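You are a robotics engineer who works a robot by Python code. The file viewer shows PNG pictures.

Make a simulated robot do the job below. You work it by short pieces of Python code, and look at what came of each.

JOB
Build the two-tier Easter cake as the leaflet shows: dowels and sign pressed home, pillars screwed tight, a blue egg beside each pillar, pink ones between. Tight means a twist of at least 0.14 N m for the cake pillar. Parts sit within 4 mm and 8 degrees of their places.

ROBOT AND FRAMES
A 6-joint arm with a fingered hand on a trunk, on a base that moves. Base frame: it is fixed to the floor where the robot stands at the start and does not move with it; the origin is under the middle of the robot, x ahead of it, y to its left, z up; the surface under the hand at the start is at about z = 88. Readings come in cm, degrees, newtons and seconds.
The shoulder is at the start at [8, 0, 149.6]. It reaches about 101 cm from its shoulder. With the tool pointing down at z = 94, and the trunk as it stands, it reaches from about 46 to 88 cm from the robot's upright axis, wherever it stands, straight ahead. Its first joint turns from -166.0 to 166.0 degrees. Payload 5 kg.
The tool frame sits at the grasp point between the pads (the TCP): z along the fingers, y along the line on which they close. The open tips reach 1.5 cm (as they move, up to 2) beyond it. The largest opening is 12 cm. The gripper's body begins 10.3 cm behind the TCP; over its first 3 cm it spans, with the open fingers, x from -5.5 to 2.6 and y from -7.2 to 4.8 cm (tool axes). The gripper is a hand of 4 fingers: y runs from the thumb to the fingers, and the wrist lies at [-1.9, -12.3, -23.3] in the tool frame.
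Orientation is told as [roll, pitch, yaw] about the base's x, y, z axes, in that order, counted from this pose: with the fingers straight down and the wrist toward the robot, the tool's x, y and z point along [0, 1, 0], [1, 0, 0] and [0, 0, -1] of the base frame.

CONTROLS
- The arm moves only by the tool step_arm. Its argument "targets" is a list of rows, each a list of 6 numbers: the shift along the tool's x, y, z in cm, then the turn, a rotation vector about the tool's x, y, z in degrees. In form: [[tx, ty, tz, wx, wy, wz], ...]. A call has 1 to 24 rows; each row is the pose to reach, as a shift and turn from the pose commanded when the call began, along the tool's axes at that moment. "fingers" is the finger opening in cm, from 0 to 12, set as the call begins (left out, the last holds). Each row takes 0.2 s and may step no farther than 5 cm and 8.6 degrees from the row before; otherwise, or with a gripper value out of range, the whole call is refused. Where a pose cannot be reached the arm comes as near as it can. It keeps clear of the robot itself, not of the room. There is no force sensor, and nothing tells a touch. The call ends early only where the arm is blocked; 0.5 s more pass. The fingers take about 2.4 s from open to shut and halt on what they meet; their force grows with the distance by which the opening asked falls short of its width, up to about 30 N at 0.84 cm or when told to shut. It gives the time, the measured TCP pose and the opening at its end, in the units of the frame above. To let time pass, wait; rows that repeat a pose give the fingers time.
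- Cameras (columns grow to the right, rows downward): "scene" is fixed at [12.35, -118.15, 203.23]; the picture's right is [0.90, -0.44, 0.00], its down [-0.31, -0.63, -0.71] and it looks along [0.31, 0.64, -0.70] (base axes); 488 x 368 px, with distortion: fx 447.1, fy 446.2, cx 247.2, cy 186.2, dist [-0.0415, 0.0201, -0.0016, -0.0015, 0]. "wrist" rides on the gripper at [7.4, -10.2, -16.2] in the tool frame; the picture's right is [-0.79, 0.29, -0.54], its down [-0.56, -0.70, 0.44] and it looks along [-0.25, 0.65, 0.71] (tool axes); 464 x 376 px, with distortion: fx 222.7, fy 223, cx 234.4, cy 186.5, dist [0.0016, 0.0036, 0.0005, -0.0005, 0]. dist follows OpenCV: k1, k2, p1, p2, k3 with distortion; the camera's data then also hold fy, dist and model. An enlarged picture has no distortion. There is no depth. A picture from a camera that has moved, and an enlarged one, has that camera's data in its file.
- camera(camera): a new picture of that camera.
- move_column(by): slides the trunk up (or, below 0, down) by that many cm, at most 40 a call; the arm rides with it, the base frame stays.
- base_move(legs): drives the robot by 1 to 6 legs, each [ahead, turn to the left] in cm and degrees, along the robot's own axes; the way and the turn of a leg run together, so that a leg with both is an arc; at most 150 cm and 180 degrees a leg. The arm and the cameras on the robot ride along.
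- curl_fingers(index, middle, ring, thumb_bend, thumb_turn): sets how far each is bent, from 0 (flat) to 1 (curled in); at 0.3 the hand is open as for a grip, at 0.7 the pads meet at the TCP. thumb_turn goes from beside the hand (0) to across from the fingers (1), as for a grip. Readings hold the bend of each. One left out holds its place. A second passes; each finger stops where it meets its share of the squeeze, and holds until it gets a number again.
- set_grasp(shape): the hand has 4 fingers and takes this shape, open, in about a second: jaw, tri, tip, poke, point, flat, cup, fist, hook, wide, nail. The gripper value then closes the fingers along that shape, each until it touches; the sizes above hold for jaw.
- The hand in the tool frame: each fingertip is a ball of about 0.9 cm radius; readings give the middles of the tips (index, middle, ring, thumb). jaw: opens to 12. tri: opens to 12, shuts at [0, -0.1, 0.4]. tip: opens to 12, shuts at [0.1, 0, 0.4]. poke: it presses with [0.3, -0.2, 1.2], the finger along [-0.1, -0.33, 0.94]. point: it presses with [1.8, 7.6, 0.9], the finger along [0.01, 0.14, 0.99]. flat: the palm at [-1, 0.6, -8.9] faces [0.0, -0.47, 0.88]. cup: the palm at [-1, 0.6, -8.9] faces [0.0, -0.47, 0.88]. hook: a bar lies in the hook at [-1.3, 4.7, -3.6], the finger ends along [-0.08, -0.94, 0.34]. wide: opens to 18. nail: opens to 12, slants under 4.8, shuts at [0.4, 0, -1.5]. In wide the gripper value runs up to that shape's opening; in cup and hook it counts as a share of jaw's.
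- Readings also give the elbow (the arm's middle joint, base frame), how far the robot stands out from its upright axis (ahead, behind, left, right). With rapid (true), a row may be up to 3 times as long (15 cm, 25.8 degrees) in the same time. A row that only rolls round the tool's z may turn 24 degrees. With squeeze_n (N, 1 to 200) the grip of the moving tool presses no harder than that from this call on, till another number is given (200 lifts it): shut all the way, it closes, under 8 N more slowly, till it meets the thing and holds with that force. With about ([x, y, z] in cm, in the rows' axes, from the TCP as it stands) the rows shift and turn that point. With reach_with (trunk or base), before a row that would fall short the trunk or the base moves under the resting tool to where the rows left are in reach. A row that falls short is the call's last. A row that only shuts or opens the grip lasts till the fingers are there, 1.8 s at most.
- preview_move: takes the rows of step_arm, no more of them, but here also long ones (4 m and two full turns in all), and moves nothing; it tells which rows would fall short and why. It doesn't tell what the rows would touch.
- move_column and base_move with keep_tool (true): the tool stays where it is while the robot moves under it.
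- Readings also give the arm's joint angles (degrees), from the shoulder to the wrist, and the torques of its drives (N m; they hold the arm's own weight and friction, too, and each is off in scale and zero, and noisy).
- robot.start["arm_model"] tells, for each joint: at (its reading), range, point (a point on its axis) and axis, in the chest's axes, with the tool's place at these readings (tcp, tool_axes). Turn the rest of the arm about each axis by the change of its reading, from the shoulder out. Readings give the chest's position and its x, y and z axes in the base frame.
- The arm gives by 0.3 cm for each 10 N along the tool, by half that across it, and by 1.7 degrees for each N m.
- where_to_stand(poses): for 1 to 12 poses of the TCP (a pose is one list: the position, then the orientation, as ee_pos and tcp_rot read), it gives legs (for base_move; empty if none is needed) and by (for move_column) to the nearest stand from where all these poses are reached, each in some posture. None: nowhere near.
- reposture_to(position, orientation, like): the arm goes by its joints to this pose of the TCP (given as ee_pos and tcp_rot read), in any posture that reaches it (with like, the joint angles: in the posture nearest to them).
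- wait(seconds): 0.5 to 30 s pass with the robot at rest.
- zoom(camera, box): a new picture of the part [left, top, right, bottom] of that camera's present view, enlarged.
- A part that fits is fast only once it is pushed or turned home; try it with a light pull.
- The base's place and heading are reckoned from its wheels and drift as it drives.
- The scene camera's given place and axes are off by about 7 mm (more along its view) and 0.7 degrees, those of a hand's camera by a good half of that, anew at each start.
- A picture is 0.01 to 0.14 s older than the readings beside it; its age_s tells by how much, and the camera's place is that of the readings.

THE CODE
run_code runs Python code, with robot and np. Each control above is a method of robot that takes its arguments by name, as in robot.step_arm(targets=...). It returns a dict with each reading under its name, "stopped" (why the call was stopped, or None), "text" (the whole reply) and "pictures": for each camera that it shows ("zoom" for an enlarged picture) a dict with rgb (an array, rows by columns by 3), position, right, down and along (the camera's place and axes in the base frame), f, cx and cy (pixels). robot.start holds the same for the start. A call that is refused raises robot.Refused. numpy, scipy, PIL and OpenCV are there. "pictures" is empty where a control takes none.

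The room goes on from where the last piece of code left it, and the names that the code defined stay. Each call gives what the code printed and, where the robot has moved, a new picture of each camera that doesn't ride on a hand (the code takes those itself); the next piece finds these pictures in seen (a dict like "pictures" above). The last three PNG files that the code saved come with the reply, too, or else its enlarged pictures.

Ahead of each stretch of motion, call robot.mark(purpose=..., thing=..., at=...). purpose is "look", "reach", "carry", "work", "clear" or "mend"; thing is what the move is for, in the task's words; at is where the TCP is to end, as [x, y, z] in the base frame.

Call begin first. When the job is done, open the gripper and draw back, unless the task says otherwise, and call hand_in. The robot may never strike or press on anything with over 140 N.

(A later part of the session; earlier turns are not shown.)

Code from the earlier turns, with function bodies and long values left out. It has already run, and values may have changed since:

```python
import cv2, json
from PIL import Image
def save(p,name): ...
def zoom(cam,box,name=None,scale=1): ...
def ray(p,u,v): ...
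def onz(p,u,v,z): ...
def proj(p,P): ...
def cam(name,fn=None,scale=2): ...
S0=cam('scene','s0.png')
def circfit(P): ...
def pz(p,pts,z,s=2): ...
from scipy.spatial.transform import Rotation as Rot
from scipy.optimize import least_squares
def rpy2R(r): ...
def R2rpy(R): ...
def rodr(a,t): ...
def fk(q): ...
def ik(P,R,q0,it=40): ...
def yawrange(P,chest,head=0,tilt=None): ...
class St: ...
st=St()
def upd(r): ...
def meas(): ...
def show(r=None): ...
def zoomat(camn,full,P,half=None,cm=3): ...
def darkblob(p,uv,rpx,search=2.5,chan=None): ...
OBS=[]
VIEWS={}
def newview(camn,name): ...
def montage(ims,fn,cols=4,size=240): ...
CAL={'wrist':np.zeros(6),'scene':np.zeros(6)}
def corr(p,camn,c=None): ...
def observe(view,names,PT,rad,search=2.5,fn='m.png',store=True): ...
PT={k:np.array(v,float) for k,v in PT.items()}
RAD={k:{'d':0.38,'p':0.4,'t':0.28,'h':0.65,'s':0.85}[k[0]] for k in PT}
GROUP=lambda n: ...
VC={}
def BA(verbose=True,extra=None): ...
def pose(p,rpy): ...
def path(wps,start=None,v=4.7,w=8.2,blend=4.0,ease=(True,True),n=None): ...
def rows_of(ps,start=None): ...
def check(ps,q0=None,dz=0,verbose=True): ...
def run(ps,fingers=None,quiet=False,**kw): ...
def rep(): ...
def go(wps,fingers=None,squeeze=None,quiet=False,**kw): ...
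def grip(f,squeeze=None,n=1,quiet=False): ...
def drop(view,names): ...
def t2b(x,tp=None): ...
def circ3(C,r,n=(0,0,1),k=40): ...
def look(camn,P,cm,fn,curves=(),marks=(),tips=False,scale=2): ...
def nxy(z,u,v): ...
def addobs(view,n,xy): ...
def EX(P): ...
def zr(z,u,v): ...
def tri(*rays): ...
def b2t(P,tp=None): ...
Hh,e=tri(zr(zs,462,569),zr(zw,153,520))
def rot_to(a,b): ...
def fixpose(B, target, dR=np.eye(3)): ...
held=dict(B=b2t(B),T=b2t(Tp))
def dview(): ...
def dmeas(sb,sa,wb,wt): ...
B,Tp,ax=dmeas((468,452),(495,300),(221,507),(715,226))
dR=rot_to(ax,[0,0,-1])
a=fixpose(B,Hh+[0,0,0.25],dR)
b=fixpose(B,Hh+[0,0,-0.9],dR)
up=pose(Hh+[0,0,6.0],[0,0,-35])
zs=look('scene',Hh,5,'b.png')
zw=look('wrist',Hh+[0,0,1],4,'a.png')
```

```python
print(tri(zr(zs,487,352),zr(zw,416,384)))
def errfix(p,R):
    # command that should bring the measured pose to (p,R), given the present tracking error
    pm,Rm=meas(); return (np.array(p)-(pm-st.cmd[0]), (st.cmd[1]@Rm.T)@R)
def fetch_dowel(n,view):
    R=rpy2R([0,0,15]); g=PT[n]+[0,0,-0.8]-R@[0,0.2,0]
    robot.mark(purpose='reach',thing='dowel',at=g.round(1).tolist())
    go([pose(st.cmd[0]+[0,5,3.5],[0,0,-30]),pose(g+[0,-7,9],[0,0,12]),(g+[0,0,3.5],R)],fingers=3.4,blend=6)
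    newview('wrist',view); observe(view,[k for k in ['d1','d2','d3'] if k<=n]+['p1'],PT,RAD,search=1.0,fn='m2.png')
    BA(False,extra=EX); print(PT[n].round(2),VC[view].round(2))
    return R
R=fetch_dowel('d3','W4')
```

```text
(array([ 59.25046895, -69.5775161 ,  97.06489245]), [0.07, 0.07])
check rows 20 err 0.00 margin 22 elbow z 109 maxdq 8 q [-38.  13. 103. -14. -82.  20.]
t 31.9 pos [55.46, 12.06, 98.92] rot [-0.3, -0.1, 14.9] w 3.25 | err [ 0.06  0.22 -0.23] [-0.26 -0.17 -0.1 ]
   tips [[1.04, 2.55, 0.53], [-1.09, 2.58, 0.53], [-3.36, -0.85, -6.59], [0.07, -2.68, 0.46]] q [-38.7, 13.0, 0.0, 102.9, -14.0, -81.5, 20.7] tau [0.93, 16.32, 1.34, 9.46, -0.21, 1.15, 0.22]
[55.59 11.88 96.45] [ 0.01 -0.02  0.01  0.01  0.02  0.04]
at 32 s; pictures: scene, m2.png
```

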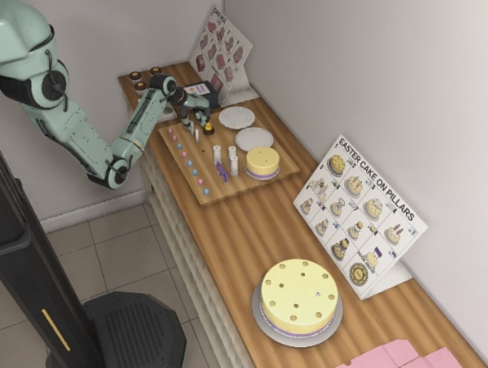

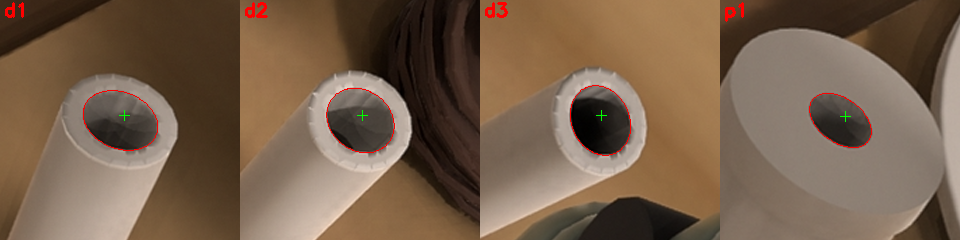

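```python
def take_dowel(n,h):
    R=rpy2R([0,0,15]); g=PT[n]+[0,0,-0.8]-R@[0,0.2,0]
    go([errfix(g,R)],v=1.8); print('dowel in tool',b2t(PT[n]).round(2))
    grip(0,squeeze=14)
    p0=st.cmd[0]; hov=PT[h]+[0,0,7.9]-rpy2R([0,0,-35])@[0,0.2,0]
    robot.mark(purpose='carry',thing='dowel',at=hov.round(1).tolist())
    ps=path([(p0+[0,0,2.5],st.cmd[1])],v=1.6,ease=(True,False))
    ps+=path([pose(p0+[0,0,12],[0,0,15]),pose(hov+[0,6,3],[0,0,-32]),pose(hov,[0,0,-35])],start=ps[-1],ease=(False,True),blend=5)
    check(ps); run(ps)
    held['B']=np.array([0,0.2,6.5]); held['T']=np.array([0,0.2,-1.05])
    return dview()
zs,zw=take_dowel('d3','h2')
```

```text
check rows 2 err 0.00 margin 36 elbow z 110 maxdq 3 q [-38.  11. 100. -13. -77.  21.]
t 32.6 pos [55.18, 11.84, 95.79] rot [0.2, 0.3, 15.0] w 3.25 | err [-0.16  0.23 -0.09] [-0.15  0.17 -0.1 ]
   tips [[1.04, 2.55, 0.53], [-1.09, 2.58, 0.53], [-3.36, -0.85, -6.59], [0.07, -2.68, 0.46]] q [-38.3, 11.5, 0.0, 99.6, -13.5, -76.9, 21.7] tau [-0.45, 17.33, 1.75, 8.82, -0.23, 1.13, 0.31]
dowel in tool [-0.06  0.41 -0.67]
t 34.5 pos [55.19, 11.87, 95.81] rot [0.2, 0.2, 15.0] w 0.0 | err [-0.15  0.26 -0.07] [-0.12  0.07 -0.1 ]
   tips [[1.24, 1.15, 0.51], [-1.17, 0.26, 0.18], [-3.25, -0.86, -7.11], [-0.02, -0.64, 0.18]] q [-38.3, 11.5, 0.0, 99.7, -13.6, -76.8, 21.7] tau [-0.51, 16.25, 2.26, 9.47, -0.23, 1.07, 0.21]
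check rows 22 err 0.00 margin 15 elbow z 109 maxdq 7 q [ 53.  28.  90.  11. -83. -16.]
t 39.6 pos [52.1, -69.96, 104.73] rot [0.1, 0.0, -34.7] w 0.0 | err [ 0.28  0.1  -0.05] [ 0.08 -0.06  0.3 ]
   tips [[1.09, 0.7, 0.39], [-1.16, -0.06, 0.24], [-3.25, -0.53, -7.86], [-0.01, -0.2, 0.13]] q [52.8, 28.2, 0.0, 89.6, 11.3, -82.4, -16.6] tau [-1.34, 23.53, 2.27, 8.87, 0.57, 1.22, 0.23]
at 40 s; pictures: scene, b.png, a.png
```

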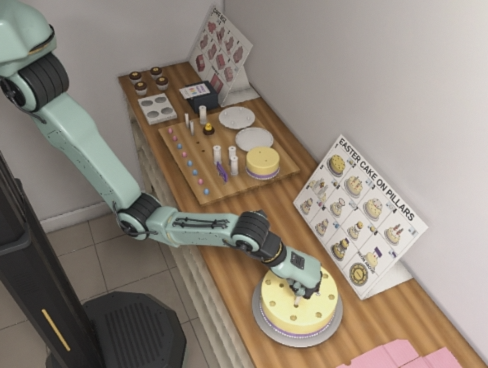

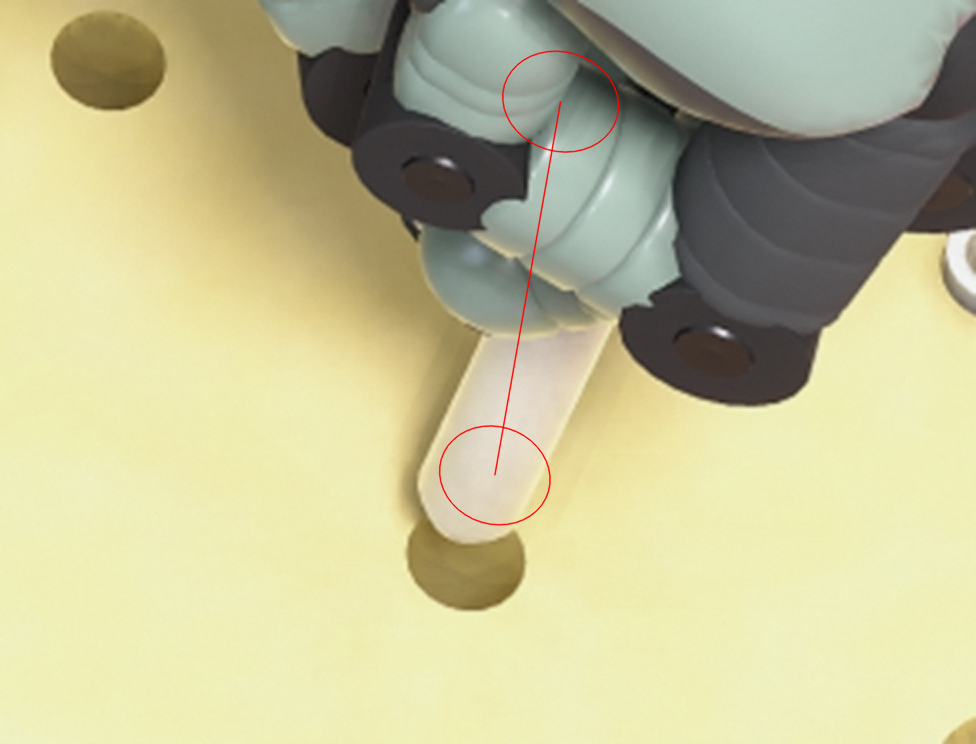

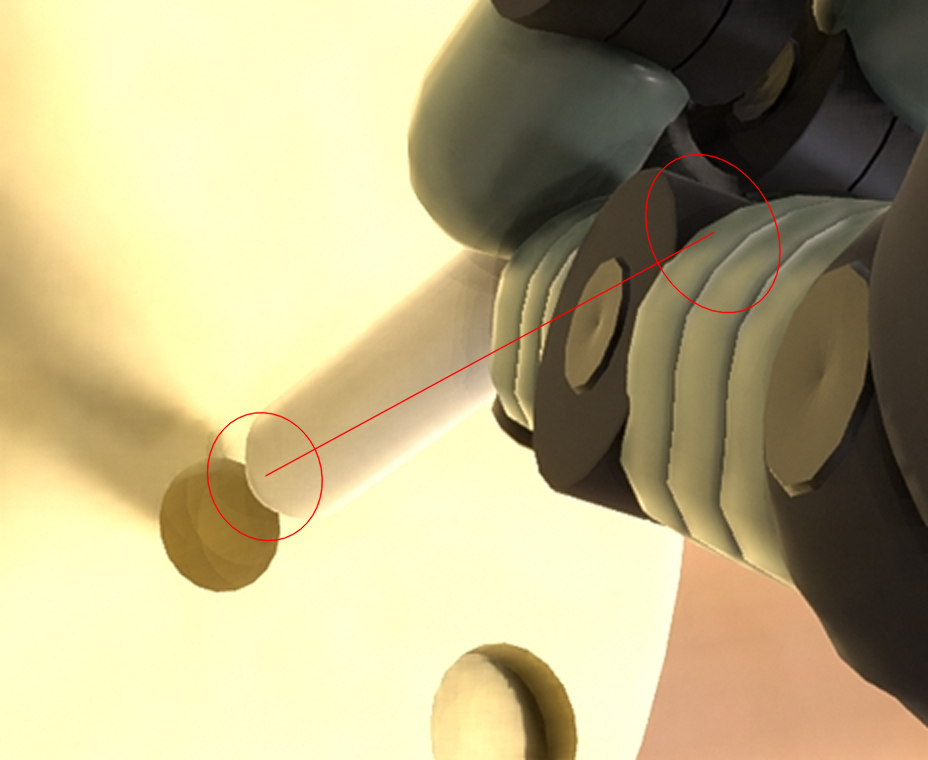

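```python
def plane(z,a,b):
    o,d1=zr(z,*a); _,d2=zr(z,*b); n=np.cross(d1,d2); return n/np.linalg.norm(n)
def midplane(z,e1,e2):
    n1=plane(z,*e1); n2=plane(z,*e2)
    if n1@n2<0: n2=-n2
    n=n1+n2; return n/np.linalg.norm(n)
def dmeas2(sb,wb,se,we):
    B,e=tri(zr(zs,*sb),zr(zw,*wb)); ax=np.cross(midplane(zs,*se),midplane(zw,*we)); ax/=np.linalg.norm(ax); ax*=-np.sign(ax[2])
    Tp=B-7.55*ax; held['B']=b2t(B); held['T']=b2t(Tp)
    print('bottom',B.round(2),e,held['B'].round(2),'top',held['T'].round(2),'axis',ax.round(3)); return B,Tp,ax
B,Tp,ax=dmeas2((474,492),(300,455),[((420,476),(482,336)),((523,515),(612,322))],[((275,405),(460,255)),((335,508),(490,393))])
zs,zw=dview(); print(B-PT['h2'])
```

```text
bottom [ 52.14 -70.27  98.46] [0.244, 0.244] [-0.24  0.2   6.27] top [-0.1   1.25 -1.2 ] axis [-0.123  0.065 -0.99 ]
[ 0.15655035 -0.09309444  1.58001895]
at 40 s; pictures: b.png, a.png
```

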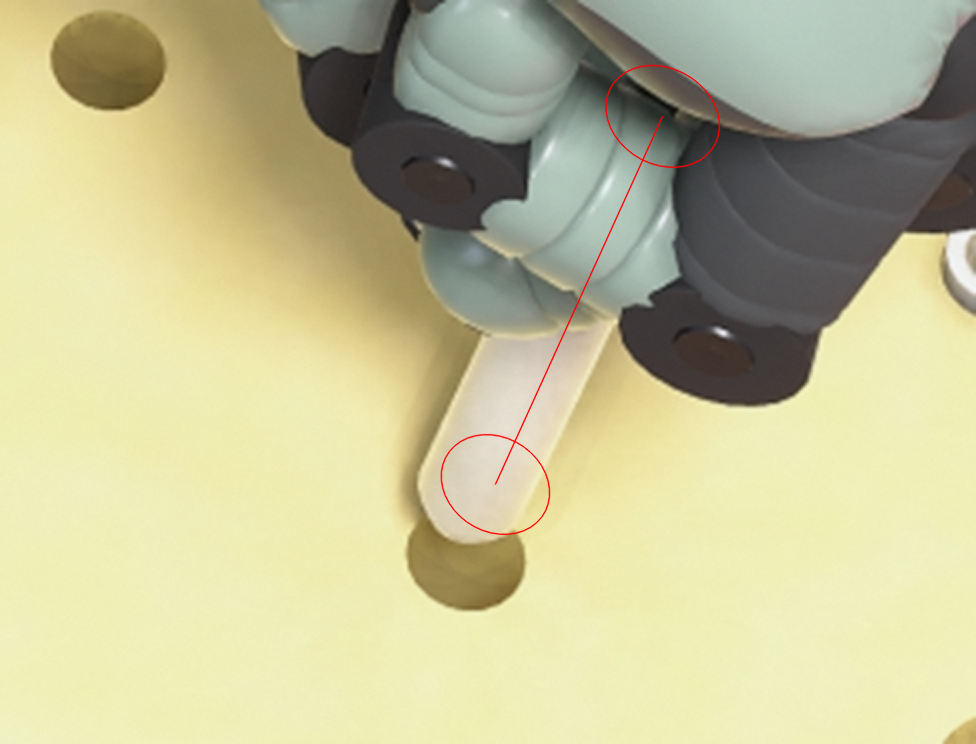

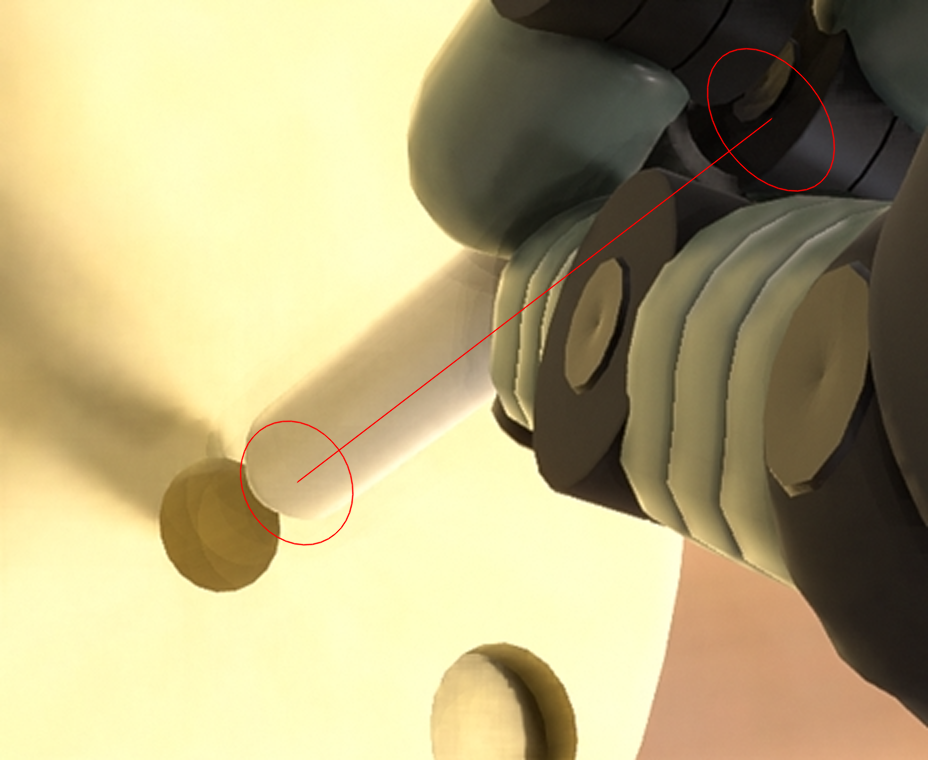

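```python
print(st.last['text'])
def pnp(view,obs,sig=(0.25,0.25)):
    p=VIEWS[view]['p']; names=list(obs); P=np.array([PT[n] for n in names]); xy=np.array([obs[n] for n in names])
    def res(c):
        q=corr(p,'wrist',CAL['wrist']+c); Rc=np.array([q['right'],q['down'],q['along']]).T; C=(P-q['position'])@Rc
        return np.r_[((C[:,:2]/C[:,2:]-xy)/0.001).ravel(),c[:3]/sig[0],c[3:]/sig[1]]
    s=least_squares(res,np.zeros(6),loss='cauchy',f_scale=2)
    s=least_squares(res,least_squares(res,np.zeros(6),loss='soft_l1').x,loss='cauchy',f_scale=2)
    e=np.linalg.norm(res(s.x)[:-6].reshape(-1,2),axis=1); print('pnp',s.x.round(2),dict(zip(names,e.round(1).tolist())))
    return s.x
CUR={'wrist':np.zeros(6),'scene':np.zeros(6)}
def look(camn,P,cm,fn,curves=(),marks=(),tips=False,scale=2):
    c=CAL[camn]+CUR[camn]
    full=corr(cam(camn),camn,c); z=corr(zoomat(camn,full,P,half=max(20,full['f']*cm/np.linalg.norm(np.array(P)-full['position']))),camn,c)
    im=cv2.resize(z['rgb'],None,fx=scale,fy=scale,interpolation=cv2.INTER_CUBIC)
    f=lambda X:((proj(z,X)+.5)*scale-.5)
    cs=list(curves)
    if tips:
        for t in st.last['fingertips']:
            C=t2b(t,true()); cs.append(circ3(C,0.9,C-z['position']))
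    for c in cs: cv2.polylines(im,[(f(c)*16).astype(np.int32)],False,(255,0,0),1,cv2.LINE_AA,4)
    for m in marks:
        u=f(m)[0]; cv2.drawMarker(im,(int(round(u[0])),int(round(u[1]))),(0,255,0),0,12)
    if fn: Image.fromarray(im).save(fn)
    z['scale']=scale; z['im']=im; return z
st.true=None
def true(): return st.true if st.true is not None else meas()
_upd=upd
def upd(r):
    st.last=r; st.true=None; CUR['wrist']=np.zeros(6); st.log.append((r['ee_pos'],r['tcp_rot'],r['chest position'],r['chest axes'],r['robot x, y, heading'],r['joint angles'])); return r
def locate(names,view=None,search=1.0,fn=None):
    view=view or 'tmp'; newview('wrist',view)
    ob=observe(view,names,PT,RAD,search=search,fn=fn or '/tmp/m.jpg',store=False); c=pnp(view,ob); CUR['wrist']=c
    a=corr(VIEWS[view]['p'],'wrist'); b=corr(VIEWS[view]['p'],'wrist',CAL['wrist']+c)
    Ra=np.array([a['right'],a['down'],a['along']]).T; Rb=np.array([b['right'],b['down'],b['along']]).T; dR=Rb@Ra.T
    p,R=meas(); st.true=(b['position']+dR@(p-a['position']),dR@R)
    print('true-meas',(st.true[0]-p).round(2),Rot.from_matrix(dR).as_rotvec(degrees=True).round(2),'true-cmd',(st.true[0]-st.cmd[0]).round(2),Rot.from_matrix(st.true[1]@st.cmd[1].T).as_rotvec(degrees=True).round(2))
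    return ob
def t2b(x,tp=None):
    p,R=tp or true(); return p+np.array(x,float)@R.T
def b2t(P,tp=None):
    p,R=tp or true(); return (np.array(P)-p)@R
def fixpose(B,target,dR=np.eye(3)):
    p,R=true(); pn=np.array(target)+dR@(p-B)
    return (st.cmd[0]+(pn-p), dR@st.cmd[1])
CK=['h0','h1','h2']+['s%d'%i for i in range(8)]
ob=locate(CK,fn='m.png')
zs,zw=dview()
```

```text
clock: 39.6
ee_pos: [52.1, -69.96, 104.73]
tcp_rot: [0.1, 0.0, -34.7]
gripper_width: 0.0
shape: tri
bend: [0.71, 0.72, 1.0, 0.73, 1.0]
fingertips: [[1.09, 0.7, 0.39], [-1.16, -0.06, 0.24], [-3.25, -0.53, -7.86], [-0.01, -0.2, 0.13]]
joint angles: [52.8, 28.2, 0.0, 89.6, 11.3, -82.4, -16.6]
joint torques: [-1.34, 23.53, 2.27, 8.87, 0.57, 1.22, 0.23]
elbow: [21.93, -38.93, 115.48]
joints allow a turn about the tool's z of: [130.0, -90.0]
trunk travel left (down, up): [-77.5, 6.5]
robot x, y, heading: [0.64, -20.79, -0.6]
stands out: [57.5, 29.6, 33.8, 55.7]
chest position: [0.23, -20.65, 149.61]
chest axes: [[0.9999, -0.0117, 0.0], [0.0117, 0.9999, -0.0001], [0.0, 0.0001, 1.0]]
pnp [ 0.01  0.11 -0.09  0.07 -0.01 -0.11] {'h0': 0.3, 'h1': 0.4, 'h2': 0.3, 's0': 0.4, 's1': 0.1, 's2': 0.0, 's3': 0.2, 's4': 25.9, 's5': 0.2, 's6': 0.1, 's7': 1.0}
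true-meas [-0.11  0.03  0.03] [-0.05  0.01  0.12] true-cmd [ 0.17  0.13 -0.01] [ 0.03 -0.05  0.42]
at 40 s; pictures: m.png, b.png, a.png
```

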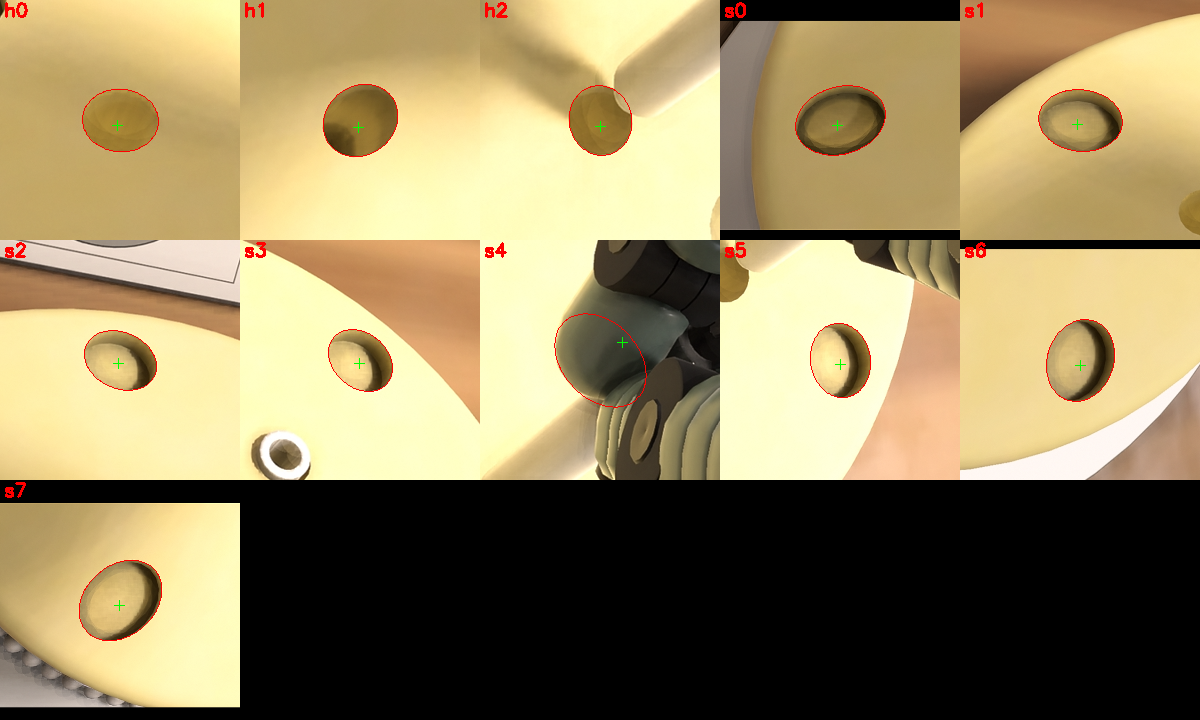

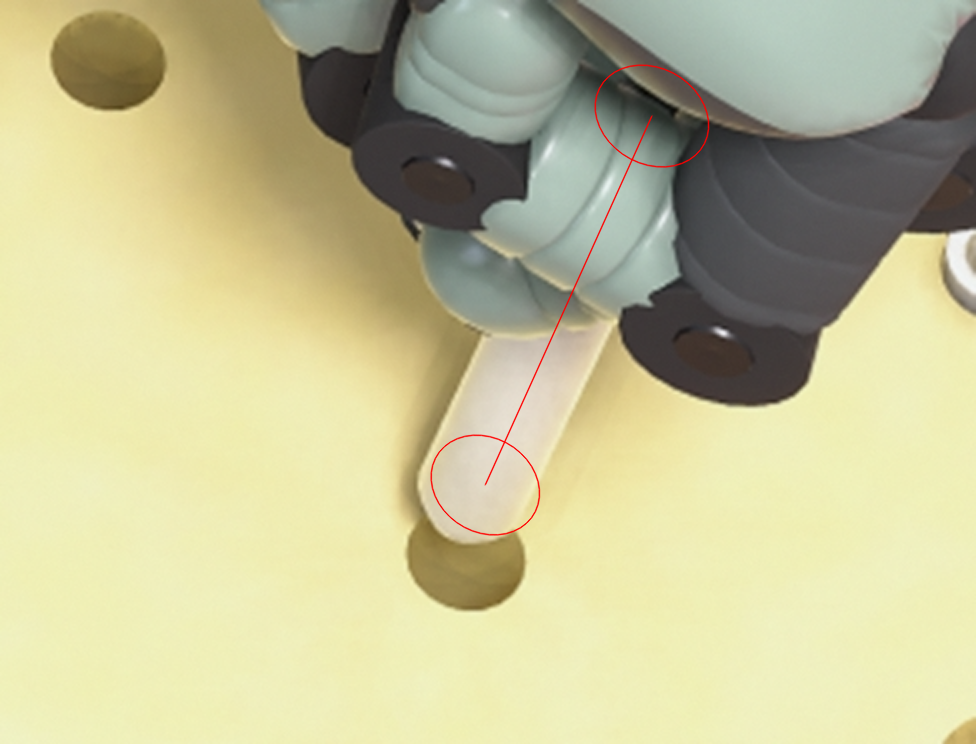

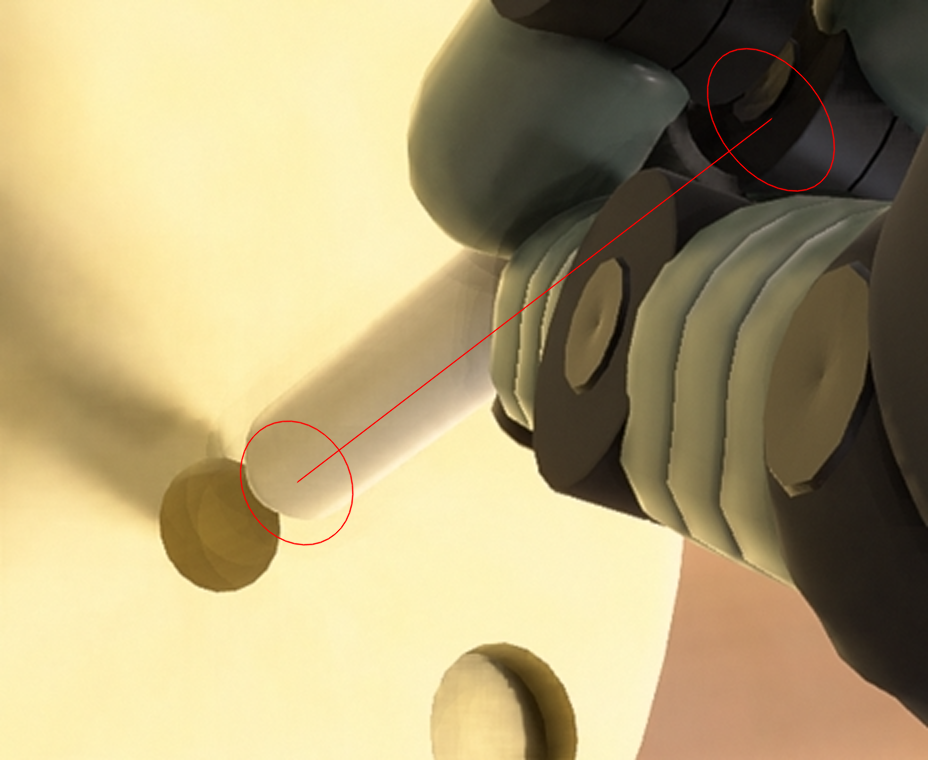

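```python
print(tri(zr(zs,466,558),zr(zw,220,524)),PT['h2'])
newview('scene','S2'); ob=observe('S2',['h1','h2','s3','s4','s5','s6','s7','p1','p2','p3','p4','t1','t2'],PT,RAD,search=0.7,fn='m.png',store=False)
old={o[1]:o[2] for o in OBS if o[0]=='S'}
for n in ob: print(n,((ob[n]-old[n])*np.linalg.norm(PT[n]-S0['position'])).round(3))
print(tri(zr(zs,472,494),zr(zw,302,455)))
```

```text
(array([ 51.98723287, -70.18693326,  96.86741808]), [0.004, 0.004]) [ 51.97986184 -70.17368087  96.8756257 ]
h1 [-0.    -0.002]
h2 [-0.008  0.176]
s3 [ 0.    -0.001]
s4 [0.001 0.   ]
s5 [-0.001 -0.   ]
s6 [ 0.    -0.001]
s7 [-0.001 -0.001]
p1 [0.01  0.008]
p2 [-0.017 -0.005]
p3 [ 0.003 -0.001]
p4 [ 0.001 -0.001]
t1 [ 0. -0.]
t2 [ 0. -0.]
(array([ 52.06062443, -70.28234146,  98.46919259]), [0.207, 0.207])
at 40 s; pictures: m.png
```

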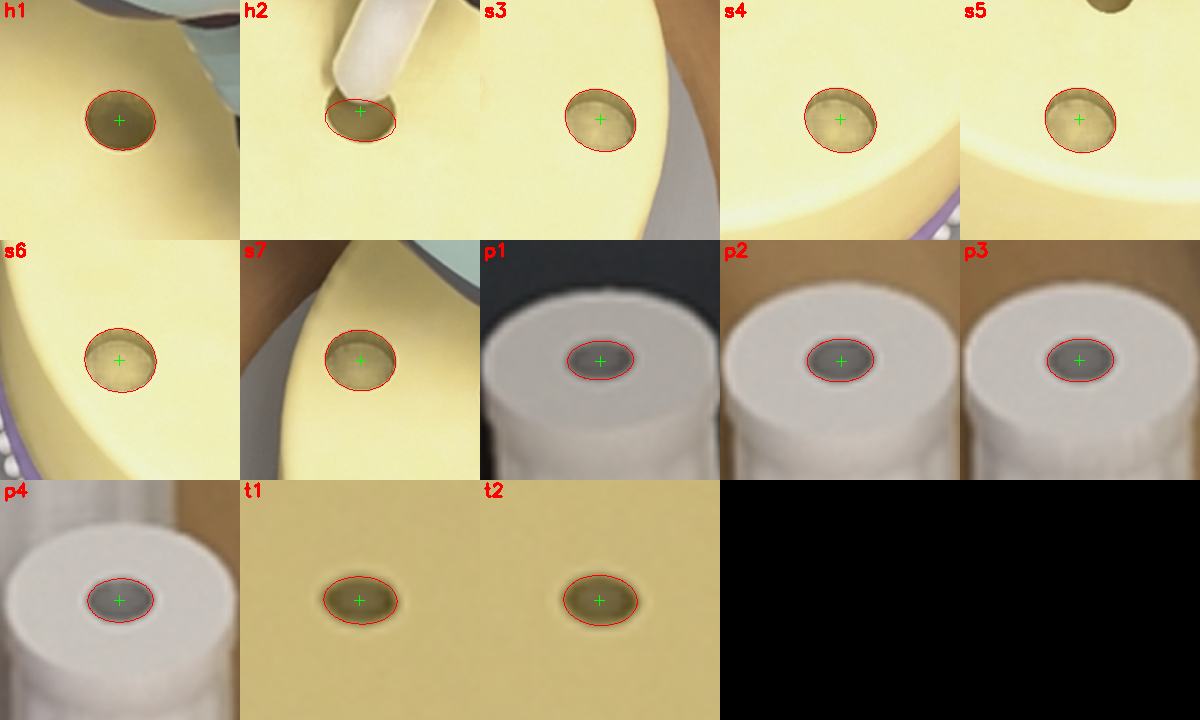

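```python
print(zs['age_s'],zw['age_s'])
upd(robot.wait(seconds=0.5)); rep()
ob=locate([k for k in CK if k!='s4'])
zs,zw=dview(); print(zs['age_s'],zw['age_s'])
```

```text
0.087 0.045
t 40.1 pos [52.21, -69.92, 104.71] rot [0.0, 0.0, -34.7] w 0.0 | err [ 0.39  0.14 -0.07] [0.  0.  0.3]
   tips [[1.16, 0.5, 0.39], [-1.22, 0.09, 0.21], [-3.25, -0.53, -7.86], [0.06, -0.15, 0.12]] q [52.7, 28.1, 0.0, 89.6, 11.2, -82.2, -16.6] tau [-0.77, 23.08, 2.06, 9.32, 0.73, 0.99, 0.29]
pnp [-0.   -0.01  0.02  0.   -0.01  0.01] {'h0': 0.1, 'h1': 0.4, 'h2': 0.2, 's0': 0.7, 's1': 0.1, 's2': 0.0, 's3': 0.2, 's5': 0.1, 's6': 0.1, 's7': 1.0}
true-meas [ 0.02 -0.01 -0.01] [ 0.01 -0.   -0.  ] true-cmd [ 0.41  0.13 -0.08] [ 0.01 -0.    0.3 ]
0.065 0.023
at 40 s; pictures: scene, b.png, a.png
```

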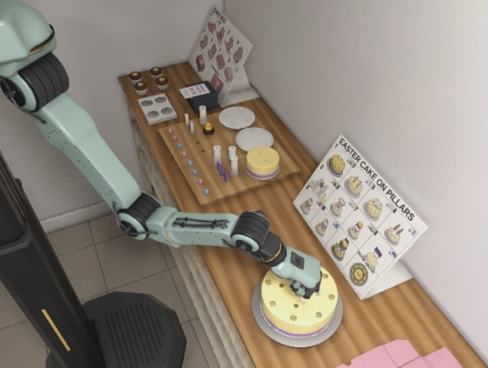

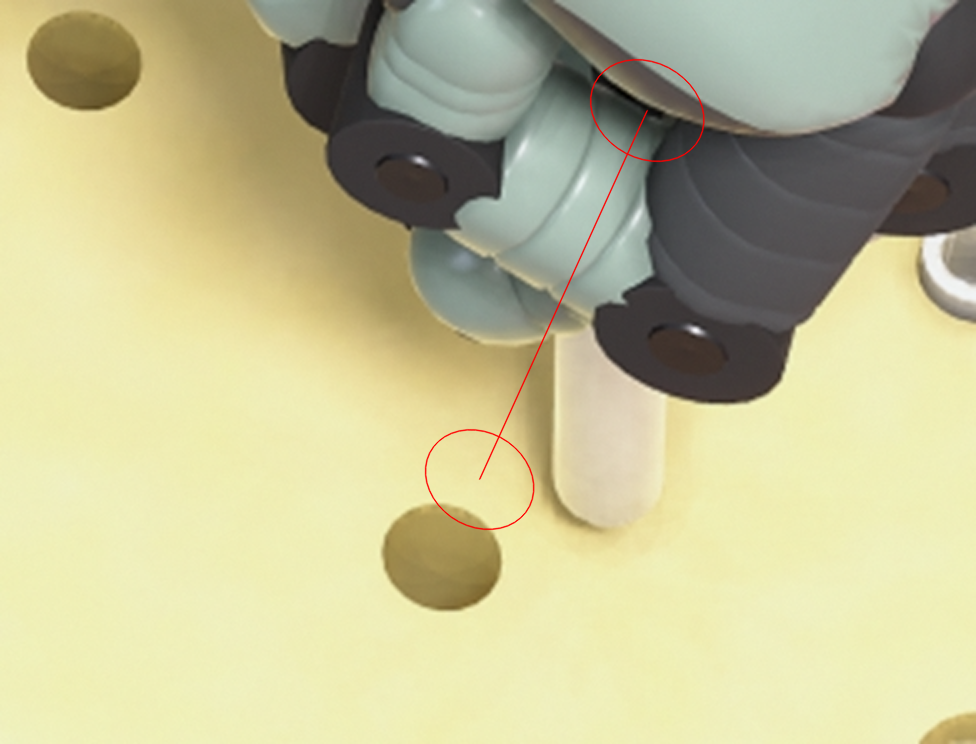

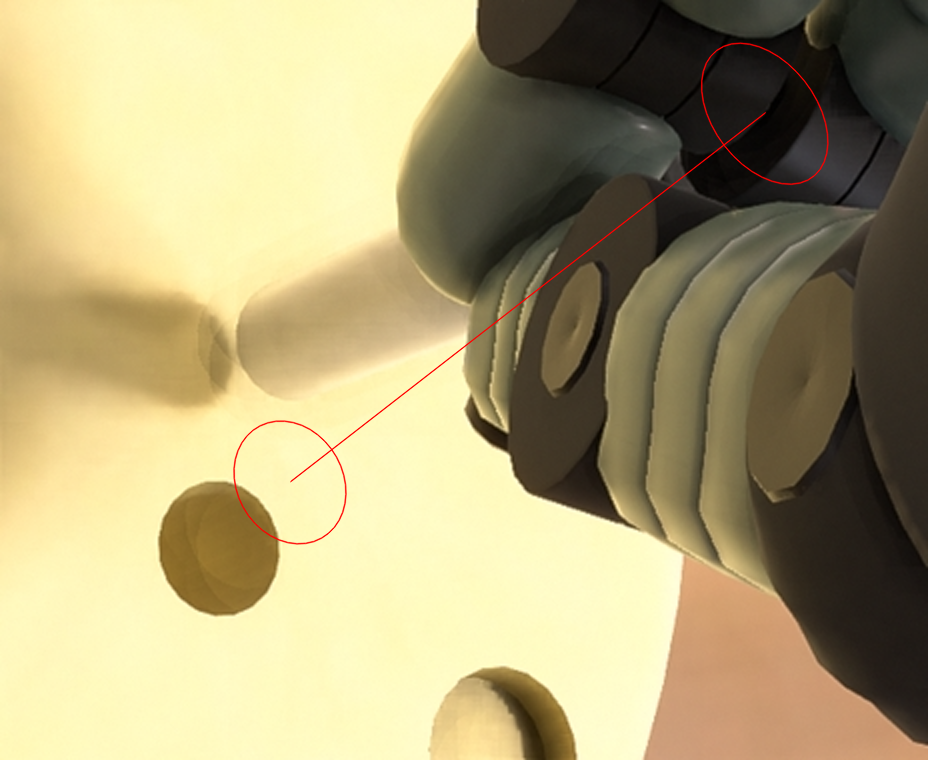

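```python
B,Tp,ax=dmeas2((608,478),(292,336),[((553,470),(555,340)),((663,480),(666,405))],[((265,281),(398,230)),((305,396),(465,332))])
piv=B+(Tp-B)*(held['B'][2]-0.35)/(held['B'][2]-held['T'][2]); print('pivot',b2t(piv).round(2))
held['B']=np.array([-0.2,b2t(piv)[1],6.3]); held['T']=np.array([-0.1,b2t(piv)[1],-1.2])
tp=fixpose(t2b(held['B']),PT['h2']+[0,0,0.6])
robot.mark(purpose='carry',thing='dowel',at=tp[0].round(1).tolist())
go([tp],v=0.35)
ob=locate([k for k in CK if k!='s4'])
zs,zw=dview()
```

```text
bottom [ 53.69 -70.68  98.1 ] [0.032, 0.032] [0.21 1.63 6.6 ] top [-0.26  1.01 -0.91] axis [ 0.103  0.004 -0.995]
pivot [-0.18  1.12  0.35]
check rows 6 err 0.00 margin 32 elbow z 115 maxdq 0 q [ 53.  26.  91.  11. -82. -17.]
t 41.7 pos [50.95, -69.4, 103.81] rot [0.0, 0.0, -34.7] w 0.0 | err [ 0.19  0.11 -0.04] [0.  0.  0.3]
   tips [[1.11, 0.6, 0.43], [-1.22, 0.09, 0.21], [-3.25, -0.53, -7.86], [0.14, -0.03, 0.04]] q [53.4, 26.2, 0.0, 91.4, 11.6, -82.2, -17.2] tau [-0.32, 22.98, 1.99, 8.05, 0.7, 1.18, 0.19]
pnp [ 0.08  0.04 -0.09  0.05  0.01 -0.04] {'h0': 0.0, 'h1': 0.4, 'h2': 0.1, 's0': 0.6, 's1': 0.2, 's2': 0.1, 's3': 0.2, 's5': 0.2, 's6': 0.0, 's7': 0.9}
true-meas [-0.08 -0.02  0.09] [-0.04 -0.02  0.05] true-cmd [0.11 0.08 0.05] [-0.04 -0.02  0.35]
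at 42 s; pictures: scene, b.png, a.png
```

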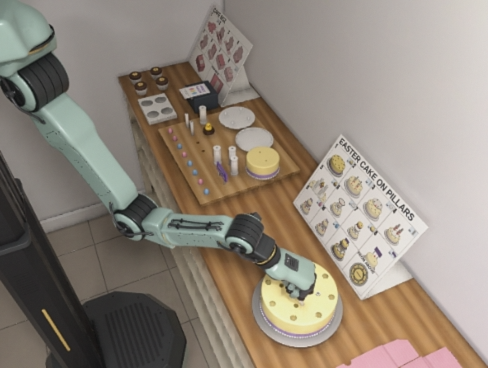

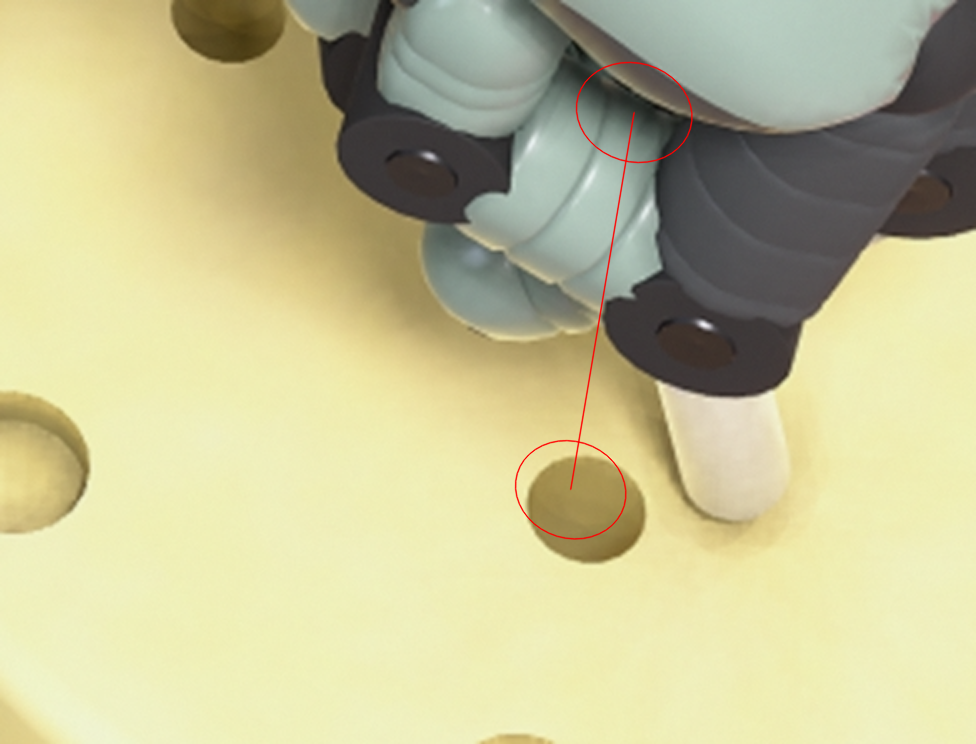

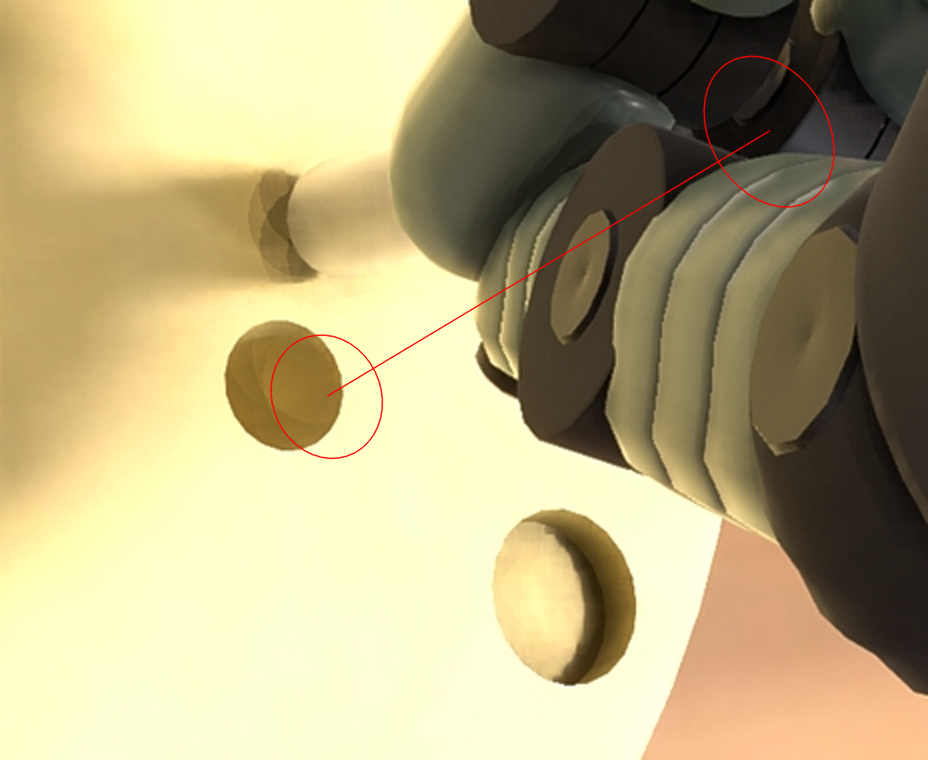

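```python
B,Tp,ax=dmeas2((735,472),(343,217),[((680,470),(658,385)),((789,465),(775,392))],[((310,164),(392,150)),((335,275),(420,255))])
print(B-PT['h2'],zs['age_s'],zw['age_s'],st.last['bend'])
zs=look('scene',t2b([0,1,1]),8,'b.png',curves=[circ3(B,.6,ax),circ3(Tp,.6,ax)]); zw=look('wrist',t2b([0,1,1]),5,'a.png',curves=[circ3(B,.6,ax),circ3(Tp,.6,ax)])
```

```text
bottom [ 53.45 -70.79  97.54] [0.015, 0.015] [0.35 2.9  6.37] top [-0.5  1.5 -1. ] axis [ 0.215 -0.014 -0.976]
[ 1.47466742 -0.61469227  0.66108502] 0.059 0.05 [0.71, 0.72, 1.0, 0.72, 1.0]
at 42 s; pictures: b.png, a.png
```

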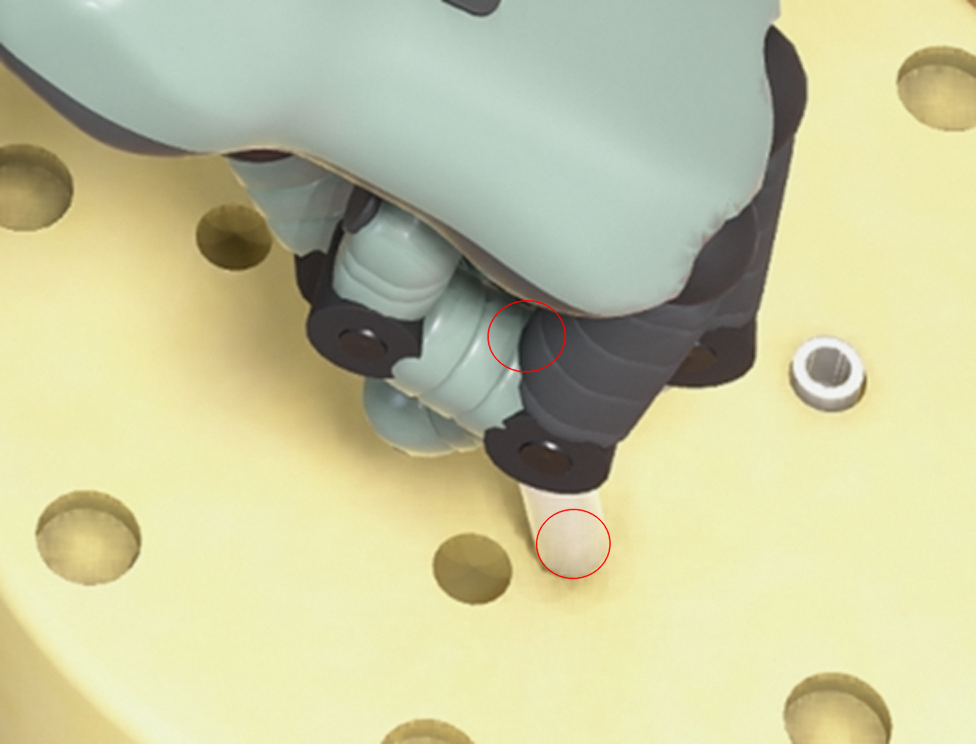

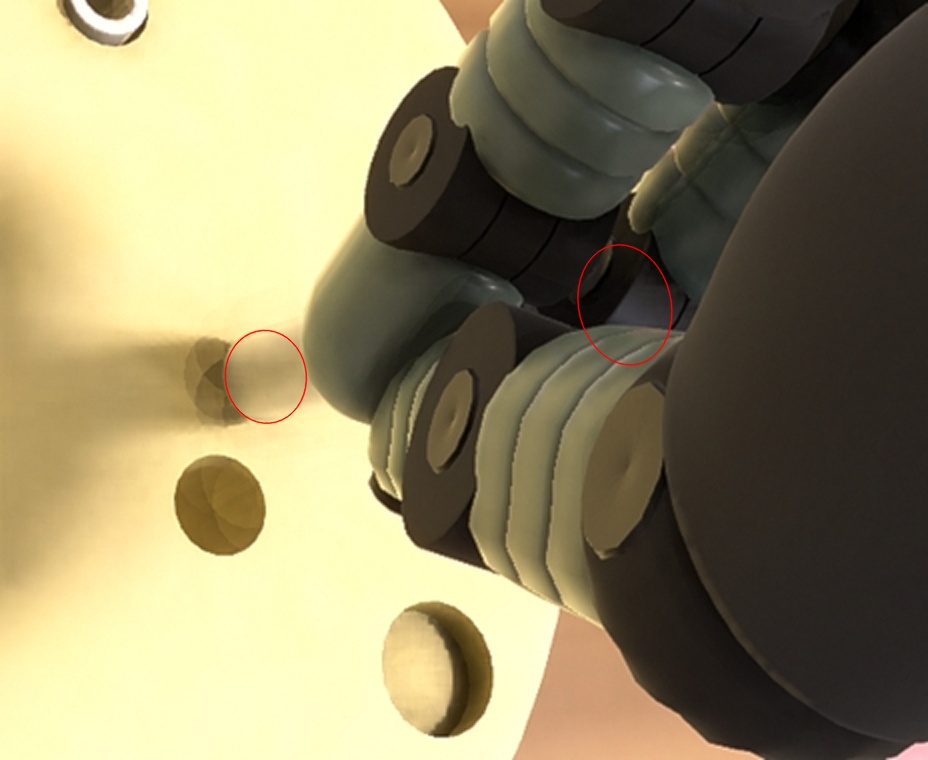

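```python
tp=fixpose(B,PT['h2']+[0,0,0.35],rot_to(ax,[0,0,-1]))
robot.mark(purpose='mend',thing='dowel',at=tp[0].round(1).tolist())
ps=path([tp],v=1.5,w=6); check(ps); run(ps+[tp])
ob=locate([k for k in CK if k not in('s4','h2')])
zs,zw=dview(); print(t2b(held['B'])-PT['h2'],zs['age_s'],zw['age_s'])
```

```text
check rows 4 err 0.02 margin 24 elbow z 115 maxdq 4 q [ 49.  32.  86.   1. -91. -16.]
t 42.9 pos [50.76, -68.87, 103.78] rot [-6.6, 10.5, -35.5] w 0.0 | err [ 0.04  0.11 -0.18] [-0.1  -0.08  0.12]
   tips [[1.11, 0.6, 0.43], [-1.15, -0.03, 0.27], [-3.25, -0.53, -7.86], [0.14, -0.03, 0.04]] q [48.9, 31.3, 0.0, 86.3, 1.1, -90.5, -16.6] tau [-0.61, 23.82, 1.86, 8.43, 0.31, 0.86, 0.21]
pnp [ 0.02  0.02 -0.14  0.05  0.07 -0.23] {'h0': 0.1, 'h1': 0.4, 's0': 0.6, 's1': 0.1, 's2': 0.1, 's3': 0.2, 's5': 27.9, 's6': 0.1, 's7': 0.8}
true-meas [-0.04  0.02  0.15] [-0.13  0.08  0.19] true-cmd [ 0.    0.14 -0.04] [-0.23  0.01  0.31]
[-0.11482909  0.01984988  0.26223874] 0.062 0.02
at 43 s; pictures: scene, b.png, a.png
```

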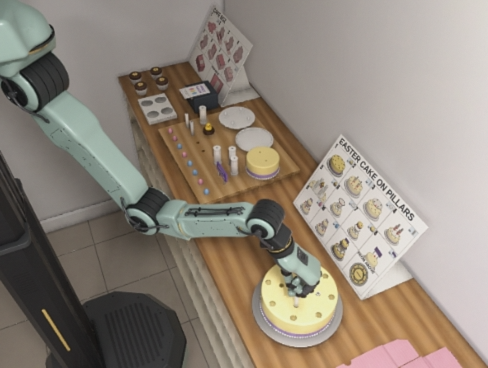

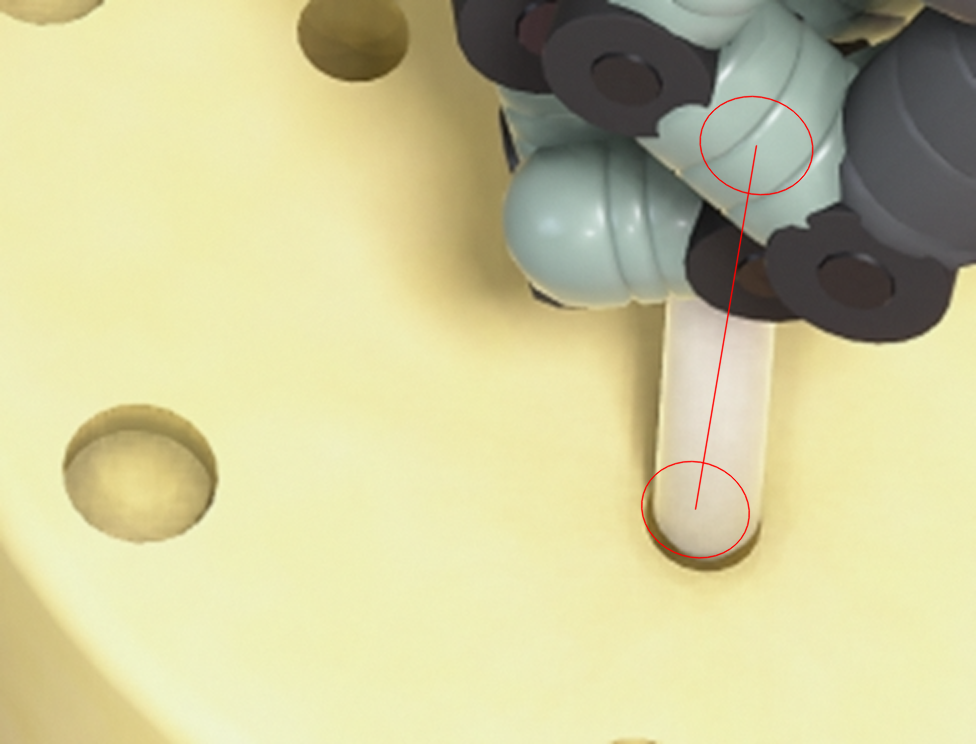

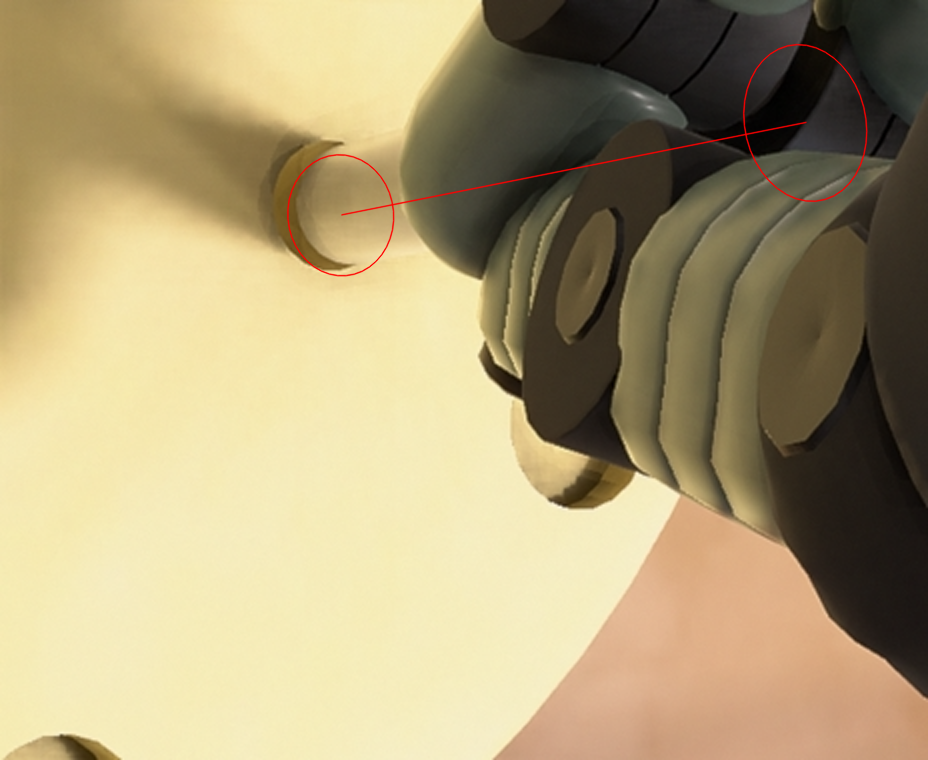

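```python
B,Tp,ax=dmeas2((707,510),(351,203),[((655,500),(665,305)),((761,505),(773,325))],[((335,143),(402,131)),((350,264),(418,252))]); print(B-PT['h2'])
p,R=st.cmd
robot.mark(purpose='work',thing='dowel',at=(p+[0.1,0,-4.0]).round(1).tolist())
a=(p+np.r_[(PT['h2']-B)[:2],-0.9],R)
ps=path([a],v=0.5,ease=(True,False)); ps+=path([(a[0]+[0.15,-0.08,-2.8],R)],start=a,v=1.0,ease=(False,True)); run(ps)
zs,zw=dview()
```

```text
bottom [ 51.97 -70.25  97.19] [0.004, 0.004] [0.32 3.02 6.3 ] top [-0.17  1.2  -1.02] axis [ 0.02  -0.076 -0.997]
[-0.01482277 -0.07261859  0.31506287]
t 44.3 pos [51.01, -69.09, 100.62] rot [-6.7, 10.0, -35.6] w 0.0 | err [ 0.13 -0.1   0.36] [-0.47 -0.43  0.04]
   tips [[1.07, 0.52, 0.4], [-1.21, -0.05, 0.09], [-3.25, -0.53, -7.86], [0.14, -0.03, 0.04]] q [48.8, 29.9, 0.0, 82.7, 1.0, -85.1, -16.5] tau [-3.04, 16.59, 2.32, 6.37, 1.14, -0.04, 0.42]
at 44 s; pictures: scene, b.png, a.png
```

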